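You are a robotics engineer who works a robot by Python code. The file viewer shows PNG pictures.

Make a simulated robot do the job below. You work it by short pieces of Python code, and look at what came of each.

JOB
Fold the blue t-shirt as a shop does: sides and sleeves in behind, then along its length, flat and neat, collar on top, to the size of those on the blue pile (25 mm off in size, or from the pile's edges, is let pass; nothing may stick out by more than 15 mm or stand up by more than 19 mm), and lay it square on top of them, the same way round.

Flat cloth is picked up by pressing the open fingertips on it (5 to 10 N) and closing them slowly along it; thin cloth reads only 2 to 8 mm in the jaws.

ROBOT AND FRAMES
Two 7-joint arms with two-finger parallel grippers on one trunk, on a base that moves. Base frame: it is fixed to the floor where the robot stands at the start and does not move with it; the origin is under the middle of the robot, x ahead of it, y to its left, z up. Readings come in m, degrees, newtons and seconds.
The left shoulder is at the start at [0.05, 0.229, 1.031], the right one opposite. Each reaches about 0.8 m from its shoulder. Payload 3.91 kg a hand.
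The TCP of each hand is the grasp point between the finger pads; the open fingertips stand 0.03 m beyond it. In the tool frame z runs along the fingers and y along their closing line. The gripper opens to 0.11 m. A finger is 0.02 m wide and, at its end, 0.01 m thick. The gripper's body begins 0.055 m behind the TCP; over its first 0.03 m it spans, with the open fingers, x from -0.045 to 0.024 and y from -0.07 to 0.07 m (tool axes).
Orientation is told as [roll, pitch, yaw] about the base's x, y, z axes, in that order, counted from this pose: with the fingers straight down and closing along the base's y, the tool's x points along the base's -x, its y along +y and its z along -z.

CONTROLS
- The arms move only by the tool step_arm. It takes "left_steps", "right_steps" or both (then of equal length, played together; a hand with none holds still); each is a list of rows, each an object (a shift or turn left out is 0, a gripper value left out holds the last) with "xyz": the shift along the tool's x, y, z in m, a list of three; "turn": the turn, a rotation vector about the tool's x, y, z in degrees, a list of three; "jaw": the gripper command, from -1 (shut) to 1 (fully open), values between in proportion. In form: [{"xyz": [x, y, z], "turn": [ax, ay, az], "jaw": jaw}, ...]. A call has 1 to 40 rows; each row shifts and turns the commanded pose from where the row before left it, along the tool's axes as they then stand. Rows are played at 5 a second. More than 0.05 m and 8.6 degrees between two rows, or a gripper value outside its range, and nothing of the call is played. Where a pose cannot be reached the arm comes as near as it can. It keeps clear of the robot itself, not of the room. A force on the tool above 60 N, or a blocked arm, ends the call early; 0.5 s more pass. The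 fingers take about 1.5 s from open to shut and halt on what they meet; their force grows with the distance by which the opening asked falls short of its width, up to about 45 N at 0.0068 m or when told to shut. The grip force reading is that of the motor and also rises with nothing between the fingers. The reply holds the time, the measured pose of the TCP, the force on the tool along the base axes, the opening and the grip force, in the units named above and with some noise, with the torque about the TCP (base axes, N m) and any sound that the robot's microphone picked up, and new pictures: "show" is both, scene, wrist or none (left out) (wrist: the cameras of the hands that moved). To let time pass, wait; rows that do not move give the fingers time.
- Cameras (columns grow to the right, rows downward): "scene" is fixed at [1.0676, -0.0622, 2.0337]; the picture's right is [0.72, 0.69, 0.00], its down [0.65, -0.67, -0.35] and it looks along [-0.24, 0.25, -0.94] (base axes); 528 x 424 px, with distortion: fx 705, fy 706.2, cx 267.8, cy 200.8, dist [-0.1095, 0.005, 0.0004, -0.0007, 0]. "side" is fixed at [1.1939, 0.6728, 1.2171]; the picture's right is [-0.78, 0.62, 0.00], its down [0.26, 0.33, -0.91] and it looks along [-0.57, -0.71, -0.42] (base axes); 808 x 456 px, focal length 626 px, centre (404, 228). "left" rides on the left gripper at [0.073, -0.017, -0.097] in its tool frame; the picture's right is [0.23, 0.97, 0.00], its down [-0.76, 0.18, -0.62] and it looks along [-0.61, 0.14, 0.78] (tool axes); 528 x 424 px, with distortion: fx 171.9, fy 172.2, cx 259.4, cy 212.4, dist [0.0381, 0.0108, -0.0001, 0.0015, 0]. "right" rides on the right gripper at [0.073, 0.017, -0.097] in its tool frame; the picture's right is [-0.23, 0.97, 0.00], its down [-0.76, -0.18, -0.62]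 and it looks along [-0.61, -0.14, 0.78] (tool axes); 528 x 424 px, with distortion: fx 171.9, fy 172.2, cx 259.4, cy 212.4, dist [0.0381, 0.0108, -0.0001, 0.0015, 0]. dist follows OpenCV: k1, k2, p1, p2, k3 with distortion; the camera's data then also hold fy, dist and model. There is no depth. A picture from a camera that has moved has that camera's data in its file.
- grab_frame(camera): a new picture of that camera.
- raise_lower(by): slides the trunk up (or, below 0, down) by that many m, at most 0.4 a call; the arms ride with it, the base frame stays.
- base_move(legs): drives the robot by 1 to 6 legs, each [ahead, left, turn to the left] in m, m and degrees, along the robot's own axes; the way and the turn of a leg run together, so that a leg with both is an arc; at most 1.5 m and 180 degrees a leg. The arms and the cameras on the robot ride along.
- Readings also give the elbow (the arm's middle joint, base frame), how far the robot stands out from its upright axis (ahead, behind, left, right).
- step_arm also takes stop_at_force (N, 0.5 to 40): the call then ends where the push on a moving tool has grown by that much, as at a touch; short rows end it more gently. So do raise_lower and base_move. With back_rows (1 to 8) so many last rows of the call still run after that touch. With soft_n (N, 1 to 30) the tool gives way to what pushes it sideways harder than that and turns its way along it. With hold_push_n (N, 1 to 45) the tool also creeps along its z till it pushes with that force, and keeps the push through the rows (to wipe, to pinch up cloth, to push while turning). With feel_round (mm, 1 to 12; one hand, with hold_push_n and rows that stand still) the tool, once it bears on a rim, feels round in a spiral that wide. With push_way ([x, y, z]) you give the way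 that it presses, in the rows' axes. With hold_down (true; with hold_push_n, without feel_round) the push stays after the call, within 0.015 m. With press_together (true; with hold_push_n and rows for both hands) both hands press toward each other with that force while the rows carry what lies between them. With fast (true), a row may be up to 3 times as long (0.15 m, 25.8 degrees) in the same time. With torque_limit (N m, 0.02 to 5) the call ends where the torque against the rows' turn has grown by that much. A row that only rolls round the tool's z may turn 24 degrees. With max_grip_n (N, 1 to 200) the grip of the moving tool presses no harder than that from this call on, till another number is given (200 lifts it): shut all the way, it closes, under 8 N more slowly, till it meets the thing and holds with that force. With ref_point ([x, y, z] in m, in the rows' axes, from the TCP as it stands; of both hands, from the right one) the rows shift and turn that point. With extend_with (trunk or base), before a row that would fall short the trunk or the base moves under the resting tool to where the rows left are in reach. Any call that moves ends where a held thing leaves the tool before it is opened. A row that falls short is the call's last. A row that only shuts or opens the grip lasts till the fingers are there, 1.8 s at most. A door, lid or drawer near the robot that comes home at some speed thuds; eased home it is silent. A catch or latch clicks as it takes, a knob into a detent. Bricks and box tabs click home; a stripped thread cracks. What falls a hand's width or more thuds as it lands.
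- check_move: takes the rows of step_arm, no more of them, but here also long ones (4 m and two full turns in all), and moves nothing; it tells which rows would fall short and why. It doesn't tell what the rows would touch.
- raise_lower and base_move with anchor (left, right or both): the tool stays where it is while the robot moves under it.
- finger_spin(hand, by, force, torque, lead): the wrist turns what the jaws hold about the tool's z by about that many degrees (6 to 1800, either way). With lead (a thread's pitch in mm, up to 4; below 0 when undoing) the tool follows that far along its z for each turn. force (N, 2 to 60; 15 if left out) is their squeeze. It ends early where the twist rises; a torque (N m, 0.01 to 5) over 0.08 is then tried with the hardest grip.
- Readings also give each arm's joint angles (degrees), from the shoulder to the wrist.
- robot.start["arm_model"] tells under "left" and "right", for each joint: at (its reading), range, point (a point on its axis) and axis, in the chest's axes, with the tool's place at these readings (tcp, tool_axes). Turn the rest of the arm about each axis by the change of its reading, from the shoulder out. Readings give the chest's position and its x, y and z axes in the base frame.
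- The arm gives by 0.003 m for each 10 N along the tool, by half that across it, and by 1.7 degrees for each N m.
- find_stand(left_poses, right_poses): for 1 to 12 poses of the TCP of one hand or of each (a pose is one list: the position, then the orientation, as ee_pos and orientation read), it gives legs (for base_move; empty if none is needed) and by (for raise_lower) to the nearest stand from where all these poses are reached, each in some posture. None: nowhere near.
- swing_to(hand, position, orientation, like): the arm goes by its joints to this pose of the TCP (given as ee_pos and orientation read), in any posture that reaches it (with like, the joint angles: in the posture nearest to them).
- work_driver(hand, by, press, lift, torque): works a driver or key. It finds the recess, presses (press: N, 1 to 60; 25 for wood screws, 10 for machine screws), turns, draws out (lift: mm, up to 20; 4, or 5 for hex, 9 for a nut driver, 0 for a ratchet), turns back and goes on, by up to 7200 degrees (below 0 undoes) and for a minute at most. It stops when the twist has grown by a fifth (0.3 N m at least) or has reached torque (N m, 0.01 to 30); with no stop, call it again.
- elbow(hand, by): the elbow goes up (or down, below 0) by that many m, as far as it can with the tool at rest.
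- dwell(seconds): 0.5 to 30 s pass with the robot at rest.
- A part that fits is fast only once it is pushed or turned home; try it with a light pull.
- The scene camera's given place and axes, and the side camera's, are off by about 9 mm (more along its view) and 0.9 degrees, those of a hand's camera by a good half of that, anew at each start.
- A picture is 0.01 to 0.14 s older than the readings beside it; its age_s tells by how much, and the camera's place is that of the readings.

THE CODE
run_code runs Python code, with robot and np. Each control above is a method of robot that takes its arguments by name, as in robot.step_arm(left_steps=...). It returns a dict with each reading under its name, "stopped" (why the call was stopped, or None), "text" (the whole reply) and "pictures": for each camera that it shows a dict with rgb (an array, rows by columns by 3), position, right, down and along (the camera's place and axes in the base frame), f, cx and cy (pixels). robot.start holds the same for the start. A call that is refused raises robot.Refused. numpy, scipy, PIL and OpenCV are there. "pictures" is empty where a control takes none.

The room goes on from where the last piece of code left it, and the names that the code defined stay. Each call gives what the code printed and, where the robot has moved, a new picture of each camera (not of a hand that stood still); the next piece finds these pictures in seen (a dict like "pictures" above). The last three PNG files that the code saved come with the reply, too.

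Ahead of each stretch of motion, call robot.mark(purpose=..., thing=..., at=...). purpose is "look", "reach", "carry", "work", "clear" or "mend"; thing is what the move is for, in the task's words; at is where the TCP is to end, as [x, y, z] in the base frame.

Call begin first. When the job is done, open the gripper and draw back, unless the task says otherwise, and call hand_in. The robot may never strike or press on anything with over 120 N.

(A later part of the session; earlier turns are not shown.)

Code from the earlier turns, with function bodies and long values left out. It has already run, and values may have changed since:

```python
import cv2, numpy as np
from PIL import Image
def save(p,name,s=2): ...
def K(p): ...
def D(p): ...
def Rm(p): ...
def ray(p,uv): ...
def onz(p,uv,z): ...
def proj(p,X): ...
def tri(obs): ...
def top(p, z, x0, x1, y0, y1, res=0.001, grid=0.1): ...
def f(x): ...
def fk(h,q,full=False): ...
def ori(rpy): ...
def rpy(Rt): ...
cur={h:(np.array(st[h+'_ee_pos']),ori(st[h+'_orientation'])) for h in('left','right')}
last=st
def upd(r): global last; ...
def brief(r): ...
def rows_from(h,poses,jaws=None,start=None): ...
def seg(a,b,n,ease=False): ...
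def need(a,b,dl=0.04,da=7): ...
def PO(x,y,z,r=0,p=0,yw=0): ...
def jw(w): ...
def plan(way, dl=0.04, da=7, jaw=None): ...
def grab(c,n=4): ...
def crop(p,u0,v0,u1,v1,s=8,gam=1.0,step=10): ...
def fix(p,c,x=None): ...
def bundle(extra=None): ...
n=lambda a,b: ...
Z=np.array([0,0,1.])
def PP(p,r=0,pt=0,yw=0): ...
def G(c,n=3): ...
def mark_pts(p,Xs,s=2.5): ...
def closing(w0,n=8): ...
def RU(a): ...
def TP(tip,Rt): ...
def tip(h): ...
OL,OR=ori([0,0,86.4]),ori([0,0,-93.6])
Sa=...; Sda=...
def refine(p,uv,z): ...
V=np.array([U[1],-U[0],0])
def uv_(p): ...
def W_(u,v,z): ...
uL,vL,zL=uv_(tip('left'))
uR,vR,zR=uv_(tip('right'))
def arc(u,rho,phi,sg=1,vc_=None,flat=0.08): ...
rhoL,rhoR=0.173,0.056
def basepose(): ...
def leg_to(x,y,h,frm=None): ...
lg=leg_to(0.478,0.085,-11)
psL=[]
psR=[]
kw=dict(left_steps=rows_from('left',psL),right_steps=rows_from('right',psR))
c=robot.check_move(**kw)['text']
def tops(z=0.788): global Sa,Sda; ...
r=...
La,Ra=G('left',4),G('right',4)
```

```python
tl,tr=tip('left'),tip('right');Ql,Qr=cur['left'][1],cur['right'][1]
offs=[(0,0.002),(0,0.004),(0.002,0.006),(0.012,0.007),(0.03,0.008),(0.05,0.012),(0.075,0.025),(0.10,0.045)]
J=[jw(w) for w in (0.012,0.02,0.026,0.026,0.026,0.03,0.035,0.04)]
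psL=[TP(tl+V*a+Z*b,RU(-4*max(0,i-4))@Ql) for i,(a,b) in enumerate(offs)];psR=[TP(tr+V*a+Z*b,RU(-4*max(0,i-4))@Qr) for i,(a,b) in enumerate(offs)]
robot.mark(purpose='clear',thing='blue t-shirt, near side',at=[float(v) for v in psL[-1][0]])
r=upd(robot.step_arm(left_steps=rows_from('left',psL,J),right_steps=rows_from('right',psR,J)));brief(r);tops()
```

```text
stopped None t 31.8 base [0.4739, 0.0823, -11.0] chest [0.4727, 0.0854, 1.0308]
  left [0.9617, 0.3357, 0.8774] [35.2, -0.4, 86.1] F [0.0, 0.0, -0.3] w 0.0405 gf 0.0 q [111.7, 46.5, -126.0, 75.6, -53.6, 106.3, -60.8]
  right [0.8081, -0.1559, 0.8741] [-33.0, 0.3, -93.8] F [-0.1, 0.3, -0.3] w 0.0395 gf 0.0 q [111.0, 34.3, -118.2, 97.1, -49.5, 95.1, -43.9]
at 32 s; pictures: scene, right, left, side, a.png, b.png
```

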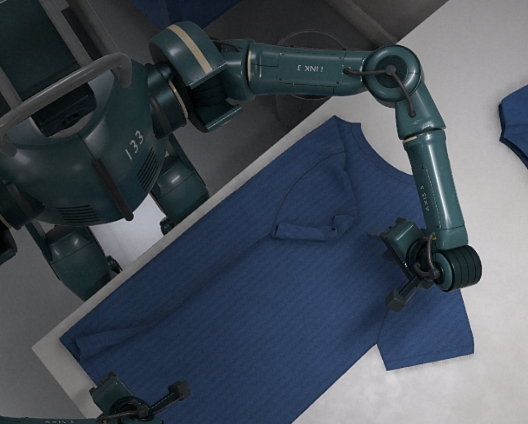

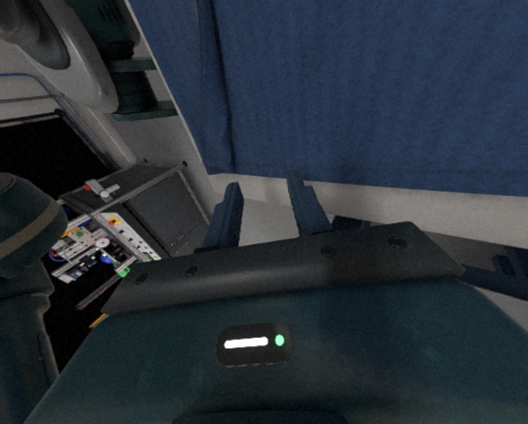

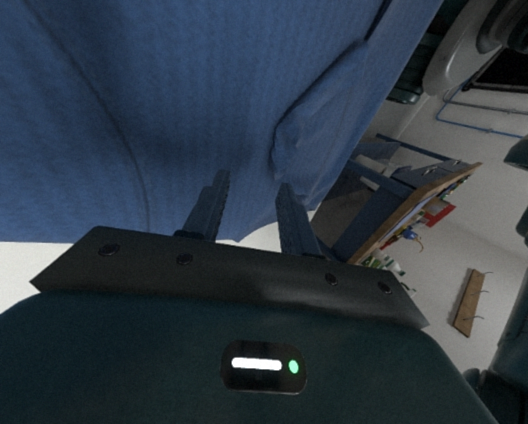

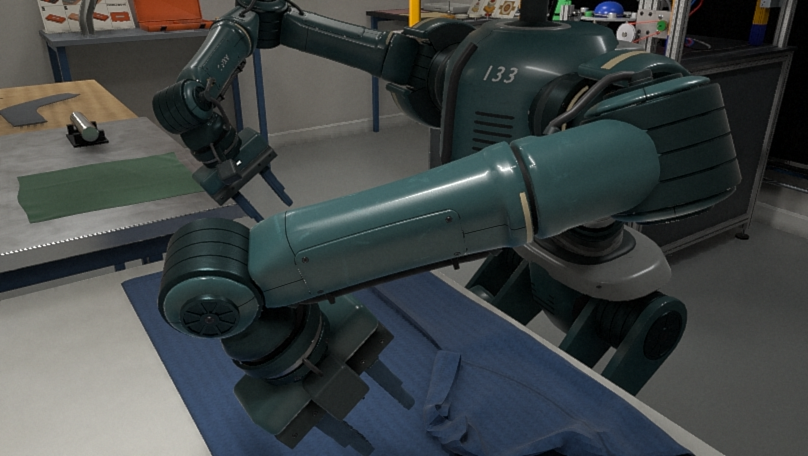

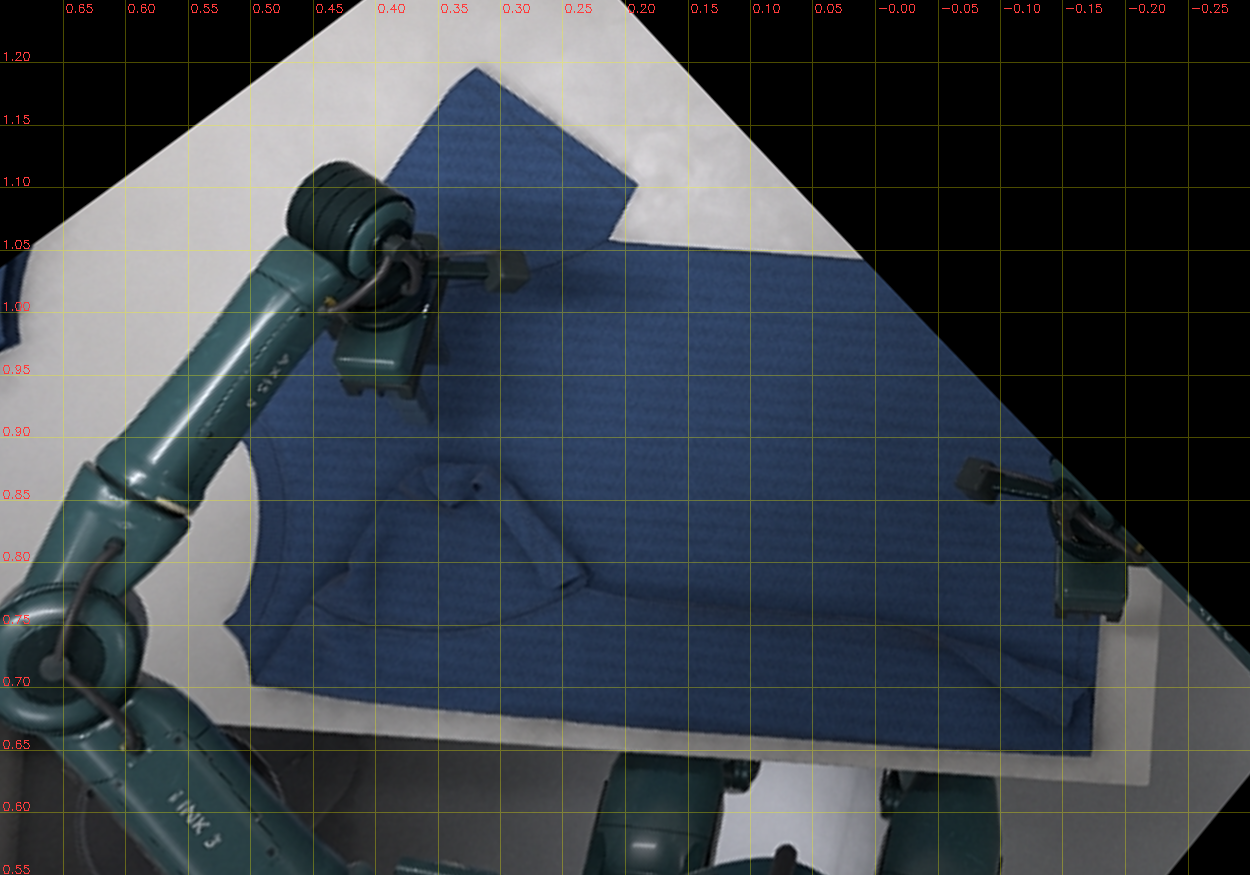

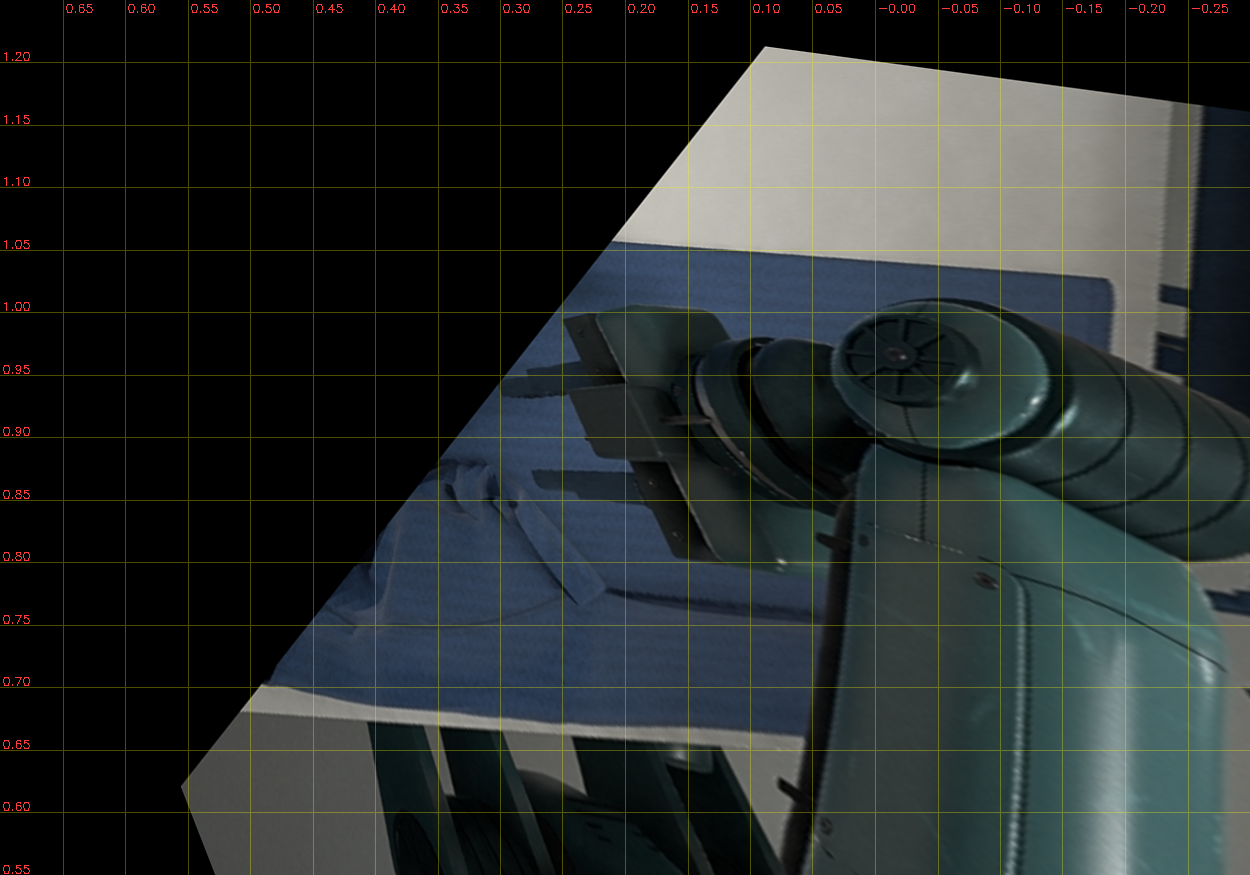

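```python
La,Ra=G('left',6),G('right',6);Sa=G('scene',8);Sda=G('side',6)
crop(La,240,10,400,240,5,0.55,20).save('a.png');crop(Sa,250,130,380,255,8,0.5,10).save('b.png');crop(Sda,400,330,640,456,6,0.55,20).save('c.png')
```

```text
at 32 s; pictures: a.png, b.png, c.png
```

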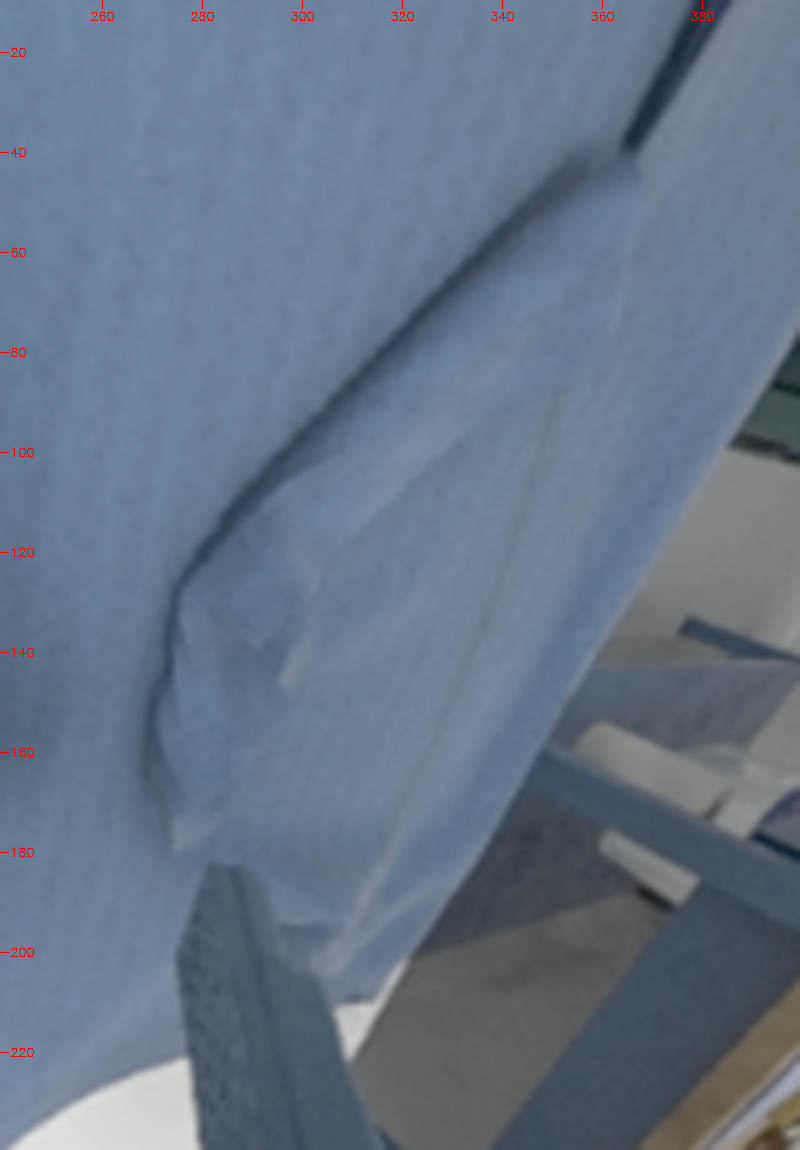

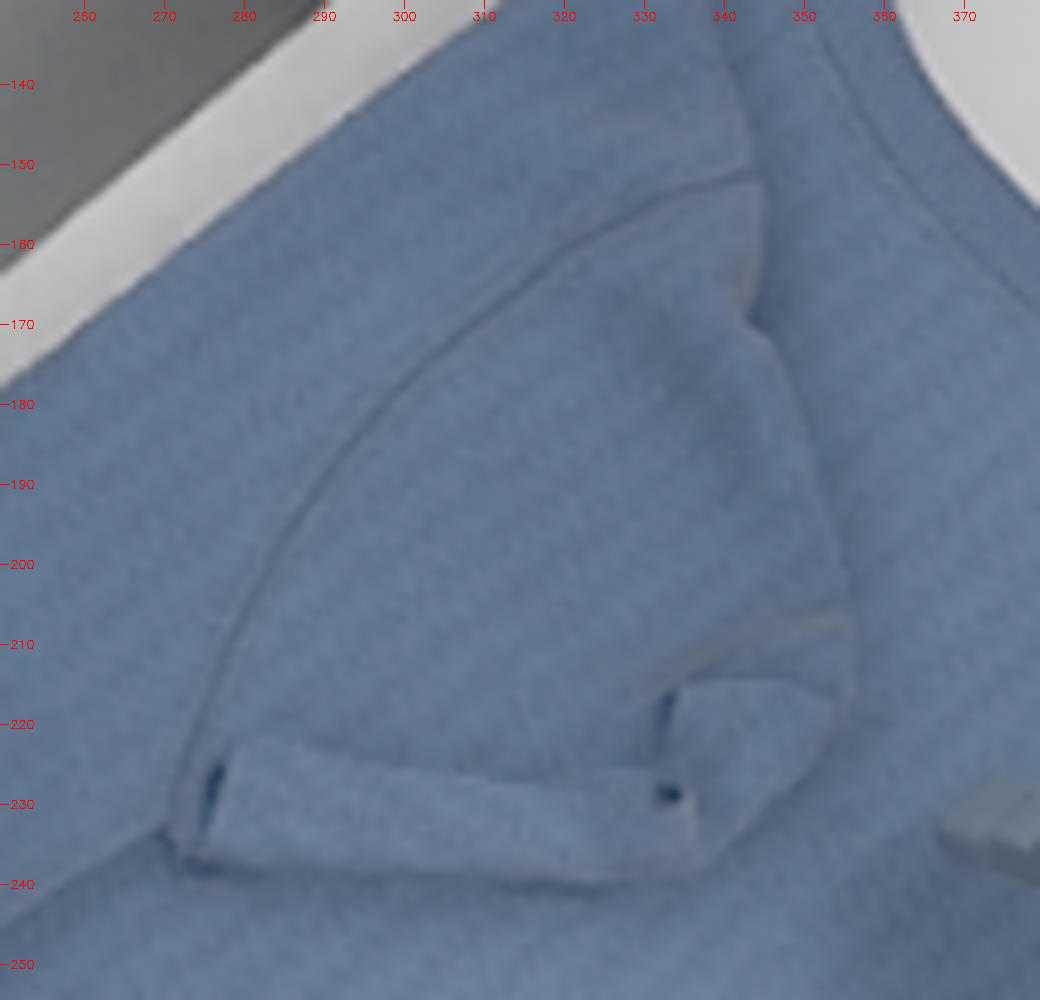

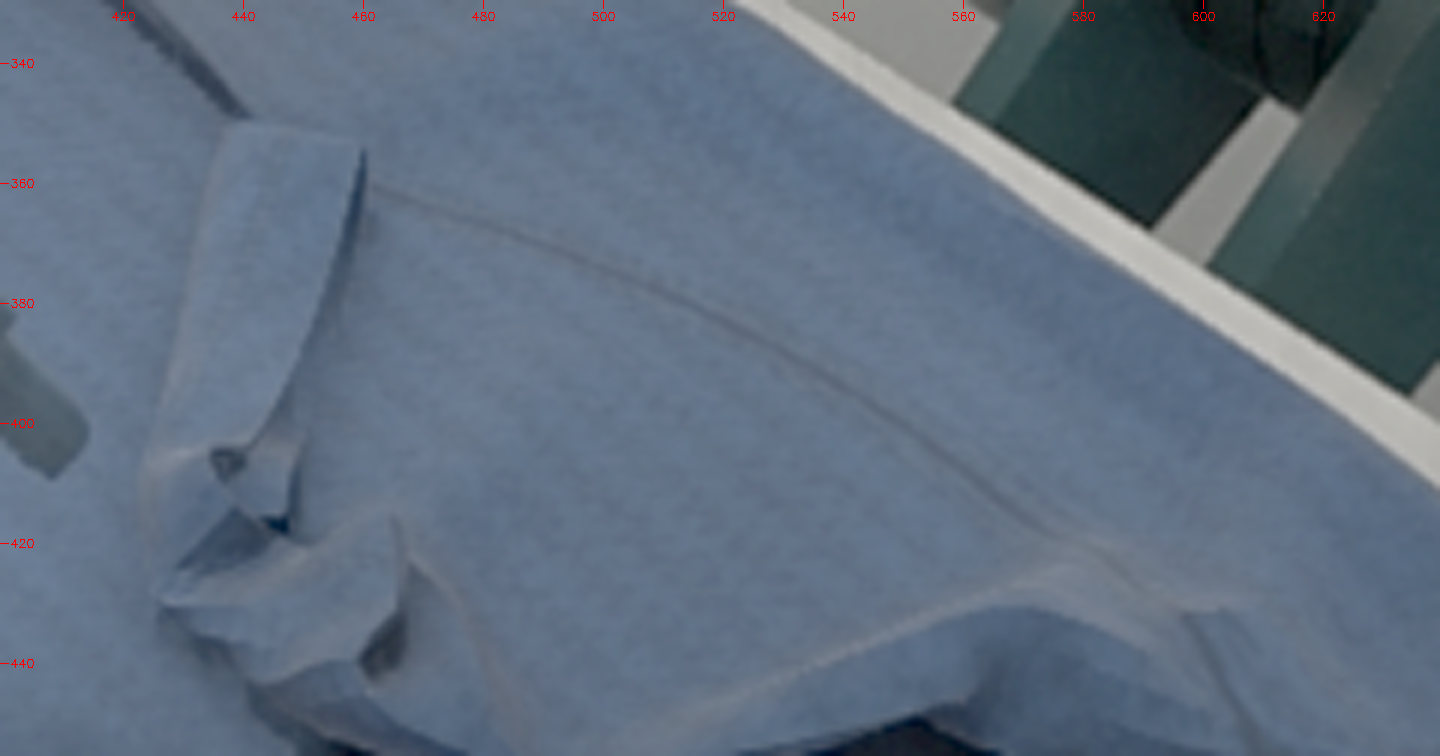

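```python
for n_,o in {'cuffcorner':[(Sa,(277.5,222.5)),(Sda,(460,353))],'tip':[(Sa,(334,214.5)),(Sda,(465,415)),(La,(297,147))],'hole':[(Sa,(333,228.5)),(Sda,(437,406))],'seam':[(Sa,(344,151.5)),(Sda,(596,431.5))],'pit':[(Sa,(270,233)),(Sda,(441,349)),(La,(365,40))]}.items(): print(n_,*tri(o))
crop(Ra,180,0,300,200,5,0.45,20).save('a.png');crop(Sa,40,280,190,400,8,0.45,10).save('b.png')
```

```text
cuffcorner [0.78097988 0.25233512 0.80438743] [0.0, 0.0]
tip [0.84752176 0.33266527 0.80330241] [0.004, 0.0021, 0.0036]
hole [0.86528817 0.3113885  0.81250359] [0.0012, 0.0012]
seam [0.780782   0.43560207 0.82200126] [0.003, 0.003]
pit [0.78557677 0.22855113 0.79492664] [0.0031, 0.0037, 0.0042]
at 32 s; pictures: a.png, b.png
```

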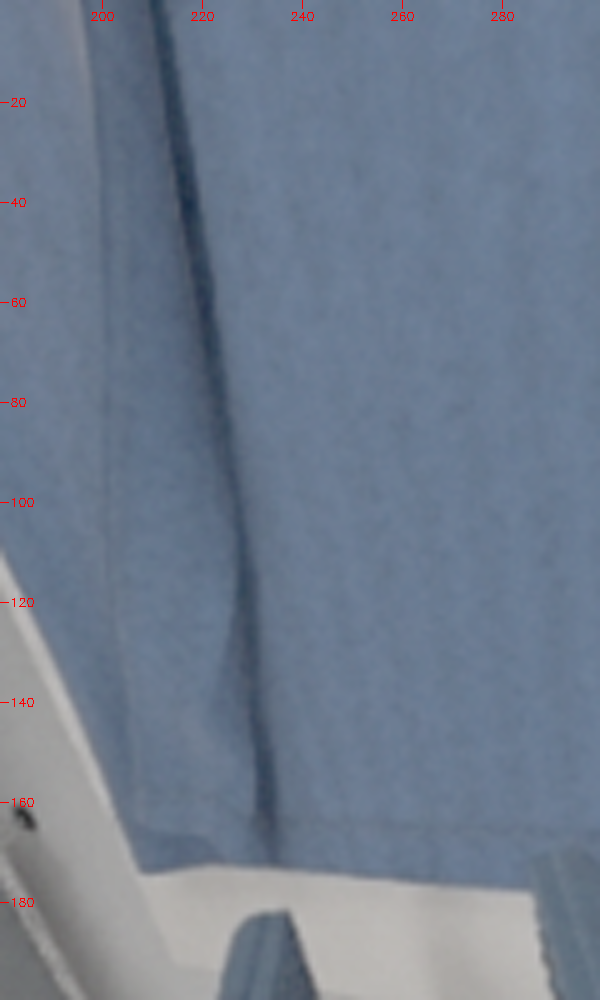

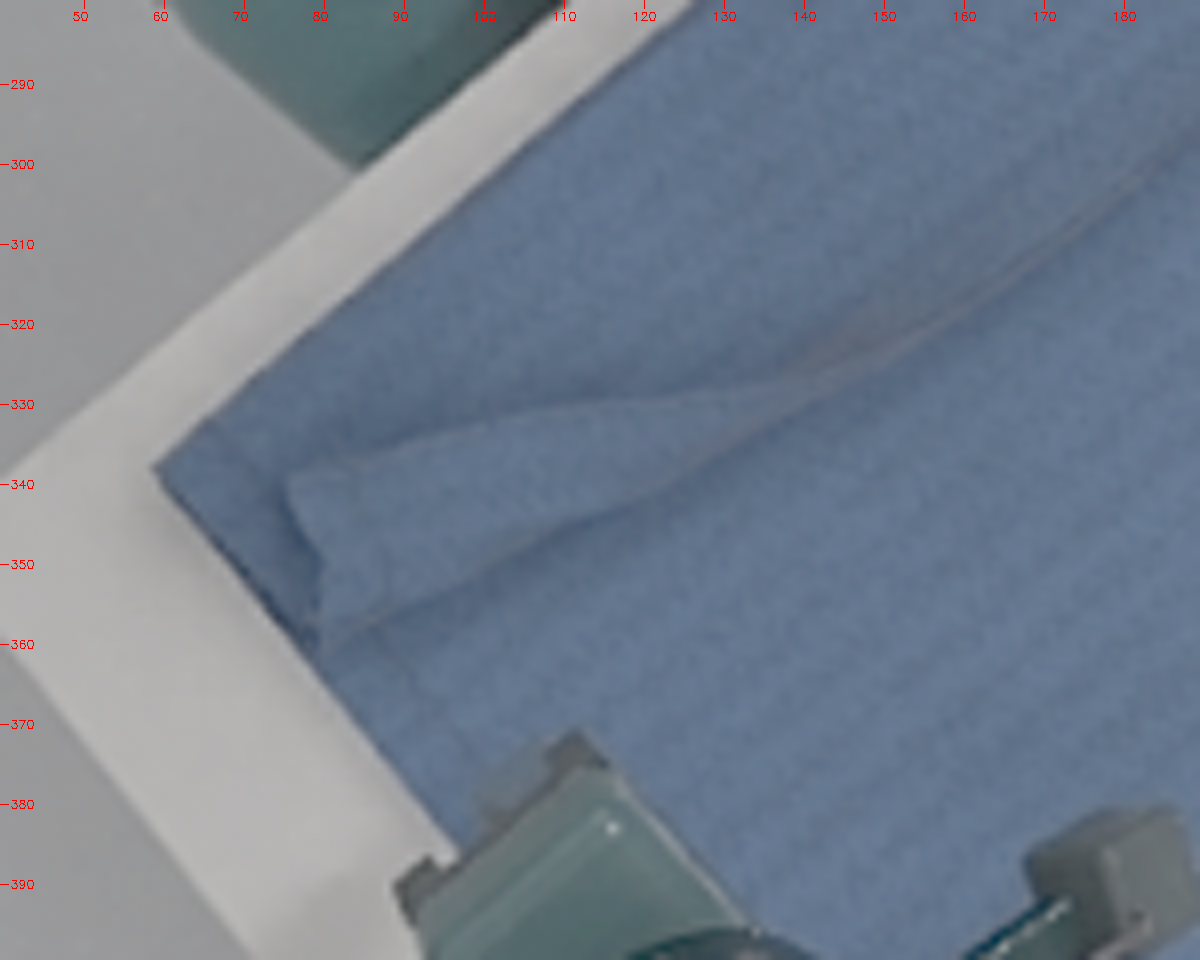

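```python
Ql,Qr=RU(8)@OL,RU(16)@OR
sL=np.array([0.812,0.333,0.7935]);sR=np.array([0.670,-0.128,0.7955])
robot.mark(purpose='mend',thing='blue t-shirt, curled sleeve tip and hem corner',at=[float(v) for v in TP(sL,Ql)[0]])
kw=plan({'left':[TP(sL+Z*0.05,Ql),TP(sL+Z*0.02,Ql),TP(sL+Z*0.006,Ql),TP(sL,Ql)],'right':[TP(sR+Z*0.05,Qr),TP(sR+Z*0.02,Qr),TP(sR+Z*0.006,Qr),TP(sR,Qr)]},0.03,7,{'left':jw(0.004),'right':jw(0.004)})
c=robot.check_move(**kw)['text'];print(c)
if 'every row' in c:
    r=upd(robot.step_arm(**kw));brief(r)
    La,Ra=G('left',4),G('right',4)
    crop(La,150,40,370,260,4,0.55,20).save('a.png');crop(Ra,150,40,370,260,4,0.5,20).save('b.png')
```

```text
every row is in reach
stopped None t 34.1 base [0.4739, 0.0823, -11.0] chest [0.4727, 0.0853, 1.0296]
  left [0.8163, 0.3329, 0.8228] [8.0, 0.2, 86.5] F [-0.4, 0.2, 0.2] w 0.0031 gf 0.0 q [118.4, 80.4, -124.5, 133.0, -84.2, 86.2, -31.9]
  right [0.6782, -0.1282, 0.824] [-16.2, 0.0, -93.3] F [0.2, 0.1, 0.5] w 0.0031 gf 0.1 q [117.0, 45.3, -124.3, 138.3, -70.8, 70.7, -17.0]
at 34 s; pictures: scene, right, left, side, a.png, b.png
```

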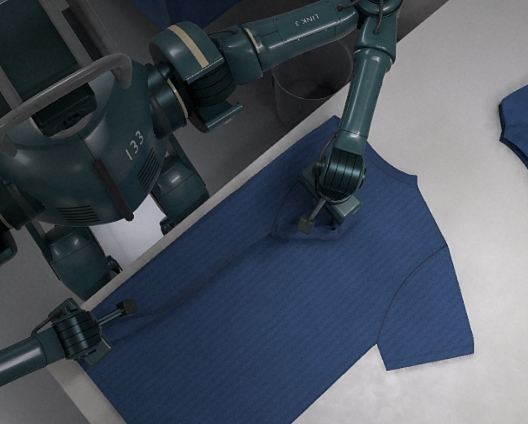

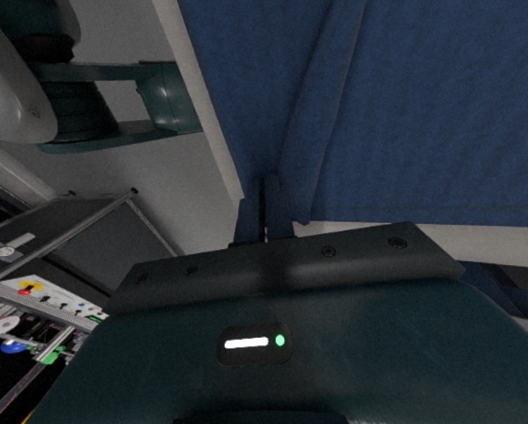

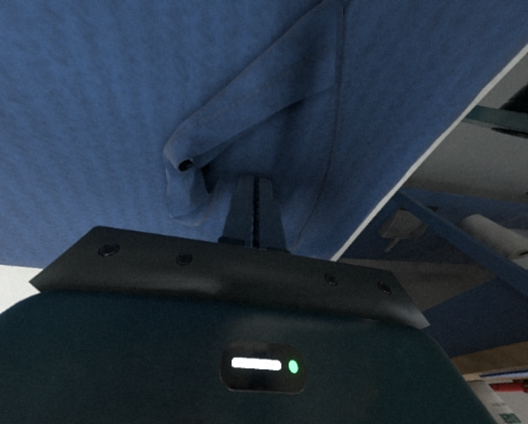

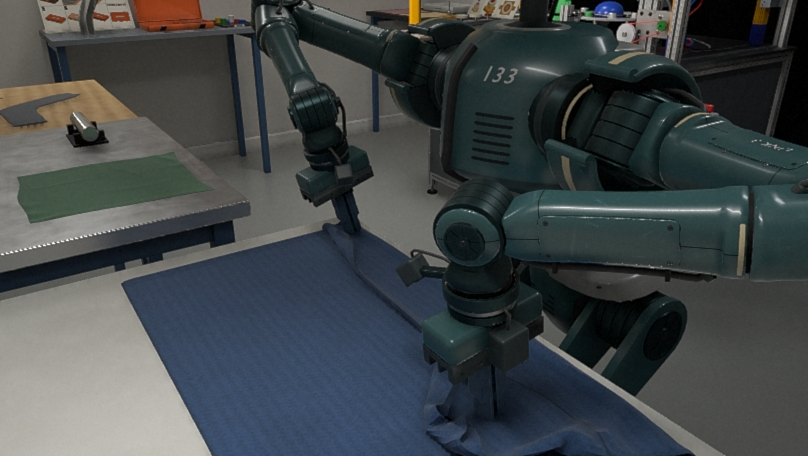

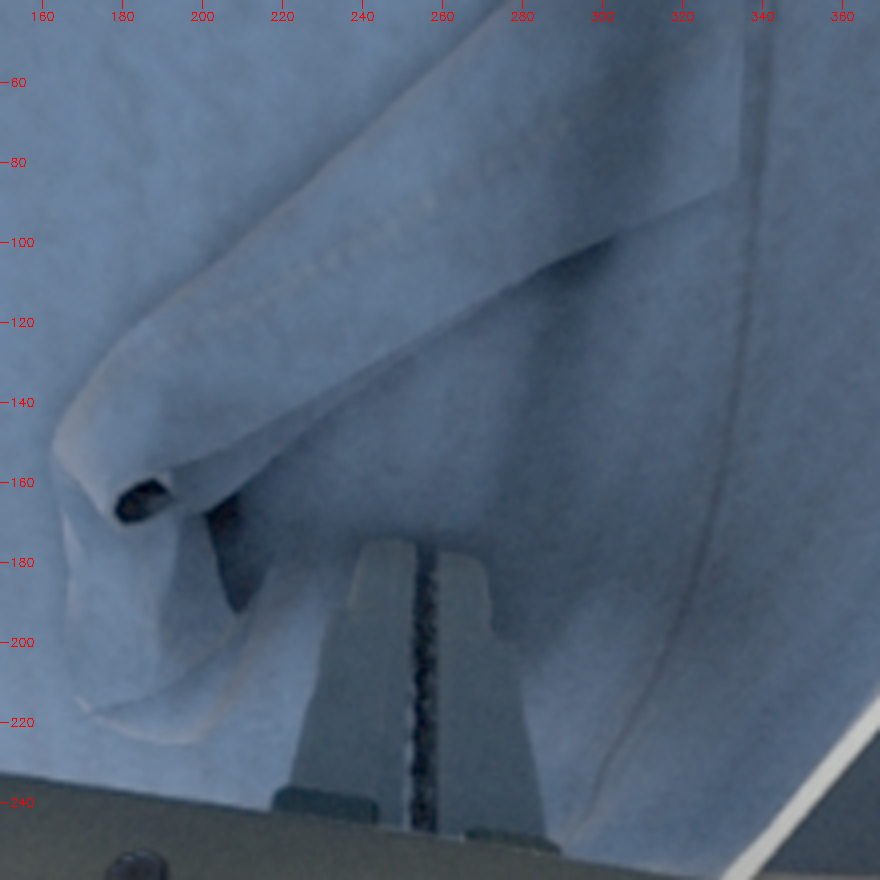

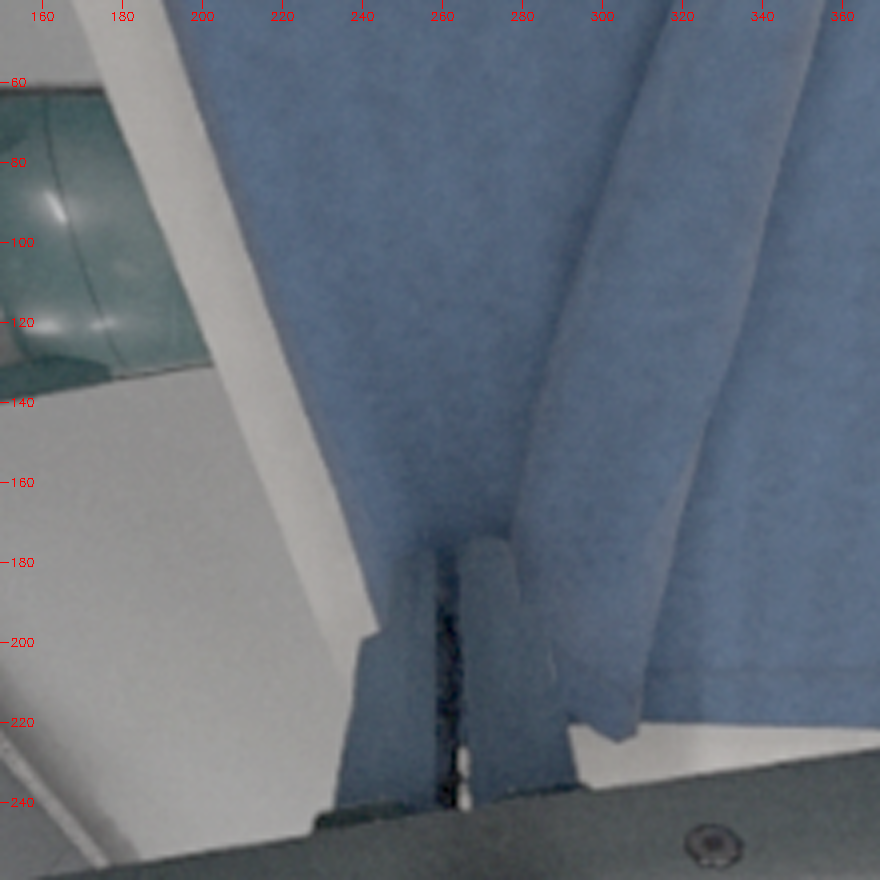

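```python
robot.mark(purpose='mend',thing='blue t-shirt, stroke the curls open',at=[float(v) for v in TP(sL+V*0.07,Ql)[0]])
psL=[TP(sL+V*0.07*i/6,Ql) for i in range(1,7)];psR=[TP(sR+V*0.055*i/6-Z*0.001*i/6,Qr) for i in range(1,7)]
r=upd(robot.step_arm(left_steps=rows_from('left',psL),right_steps=rows_from('right',psR)));brief(r)
La,Ra=G('left',4),G('right',4);tops()
Image.fromarray(np.hstack([np.array(crop(La,150,20,390,260,3,0.55,20)),np.array(crop(Ra,150,20,390,260,3,0.5,20))])).save('b.png')
```

```text
stopped None t 35.8 base [0.4739, 0.0823, -11.0] chest [0.4726, 0.0853, 1.0296]
  left [0.8858, 0.3273, 0.8233] [7.8, -0.2, 86.5] F [-0.4, 0.3, 0.1] w 0.0031 gf 0.2 q [114.3, 70.1, -121.8, 118.2, -80.8, 83.4, -38.0]
  right [0.7332, -0.1333, 0.8236] [-15.9, 0.5, -93.8] F [-0.1, 0.2, 0.0] w 0.0031 gf 0.1 q [114.4, 42.9, -122.2, 127.0, -68.5, 73.2, -24.7]
at 36 s; pictures: scene, right, left, side, a.png, b.png
```

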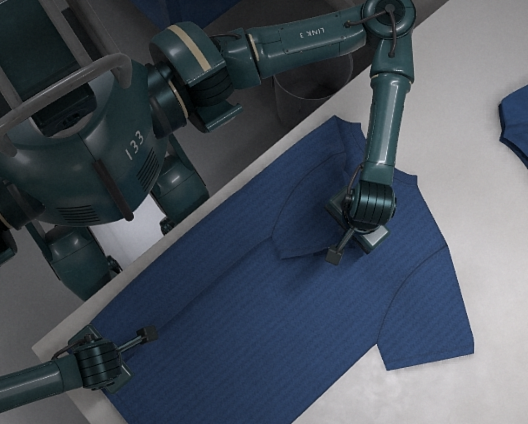

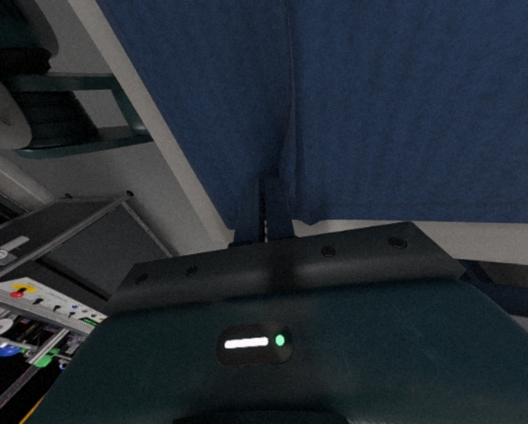

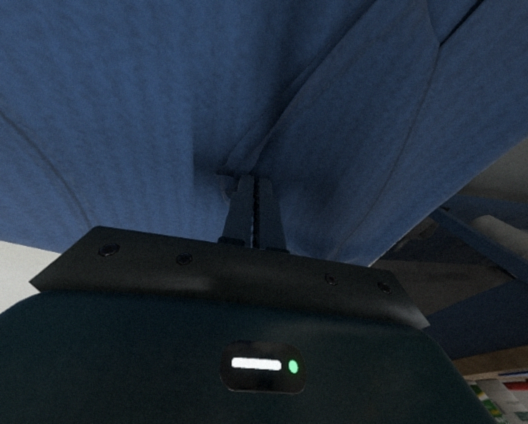

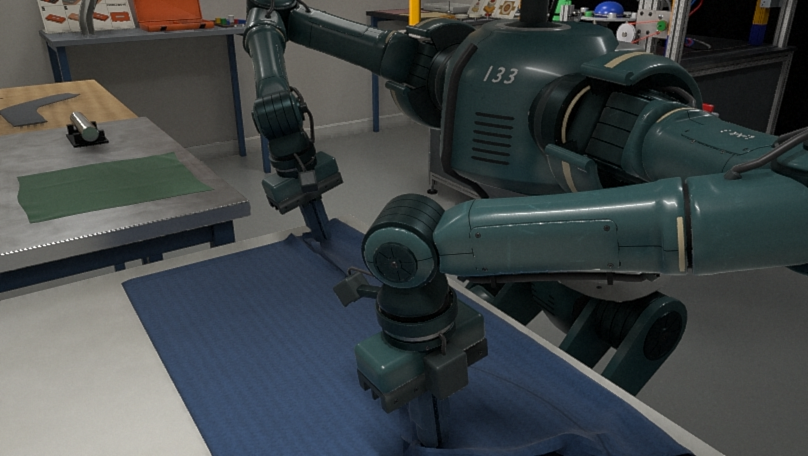

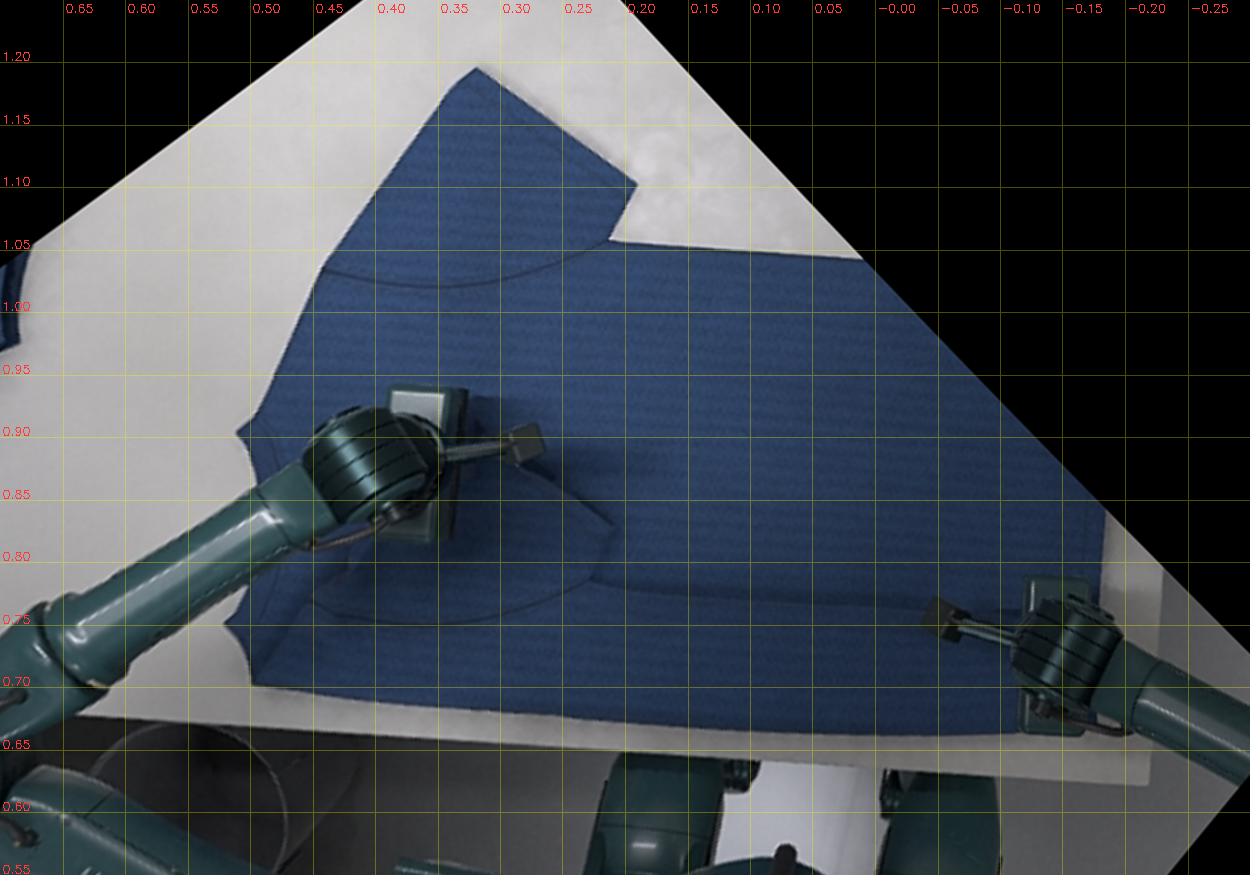

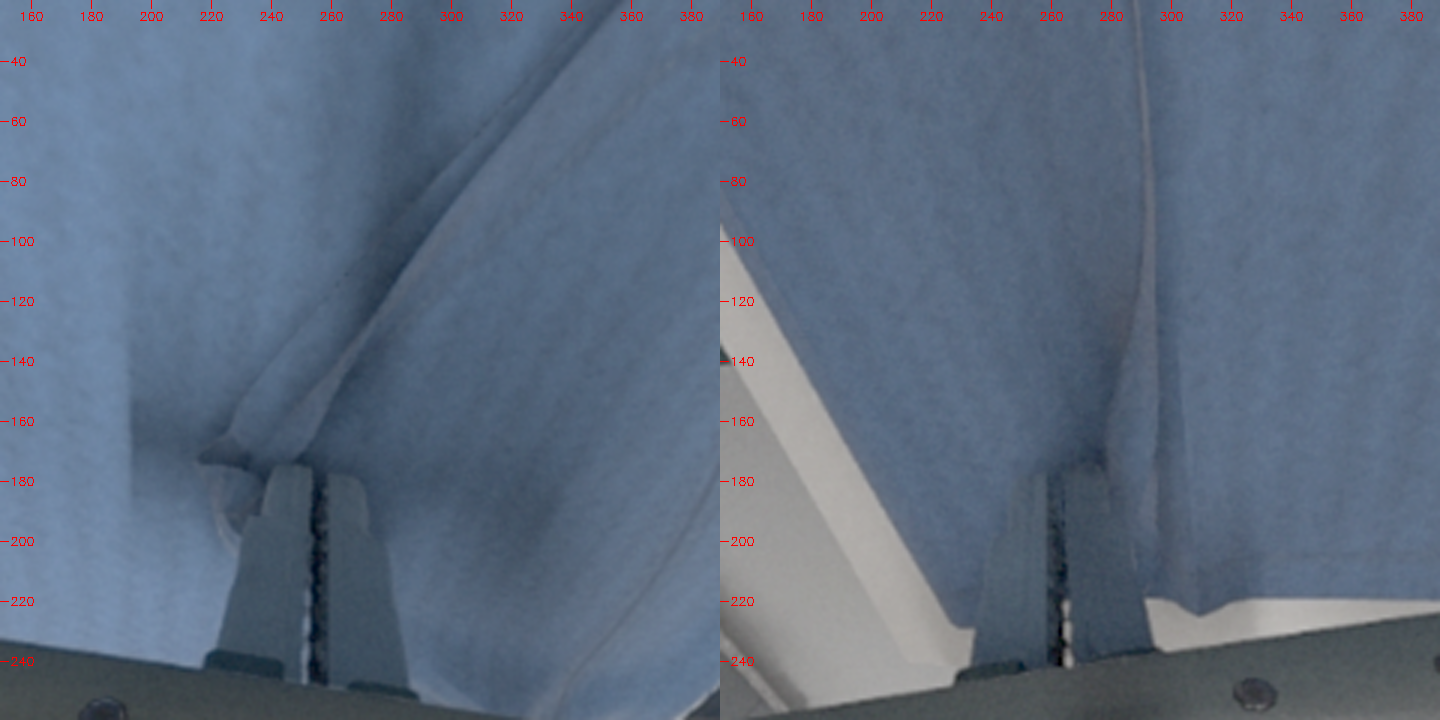

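```python
tl,tr=tip('left'),tip('right')
oL=[(0.004,0.003),(0.012,0.005),(0.024,0.006),(0.036,0.007),(0.05,0.009),(0.065,0.02),(0.08,0.04)]
oR=[(0.0,0.006),(0.003,0.011),(0.012,0.012),(0.024,0.012),(0.04,0.012),(0.06,0.02),(0.08,0.04)]
psL=[TP(tl+V*a+Z*b,Ql) for a,b in oL];psR=[TP(tr+V*a+Z*b,Qr) for a,b in oR]
robot.mark(purpose='mend',thing='blue t-shirt, stroke the curls open',at=[float(v) for v in psL[-1][0]])
r=upd(robot.step_arm(left_steps=rows_from('left',psL),right_steps=rows_from('right',psR)));brief(r)
La,Ra=G('left',4),G('right',4);tops()
Image.fromarray(np.hstack([np.array(crop(La,220,20,460,260,3,0.55,20)),np.array(crop(Ra,100,20,340,260,3,0.5,20))])).save('b.png');crop(Sda,270,200,700,456,3,0.55,50).save('c.png')
```

```text
stopped None t 37.6 base [0.4739, 0.0823, -11.0] chest [0.4727, 0.0852, 1.0295]
  left [0.966, 0.321, 0.8638] [7.8, -0.2, 86.5] F [0.0, -0.2, -0.2] w 0.0031 gf 0.1 q [114.8, 59.0, -118.9, 98.8, -73.4, 87.0, -47.4]
  right [0.8132, -0.1377, 0.8636] [-15.9, 0.0, -93.8] F [-0.1, 0.2, -0.3] w 0.0031 gf 0.0 q [115.1, 36.6, -117.9, 108.8, -60.8, 81.5, -35.4]
at 38 s; pictures: scene, right, left, side, a.png, b.png, c.png
```

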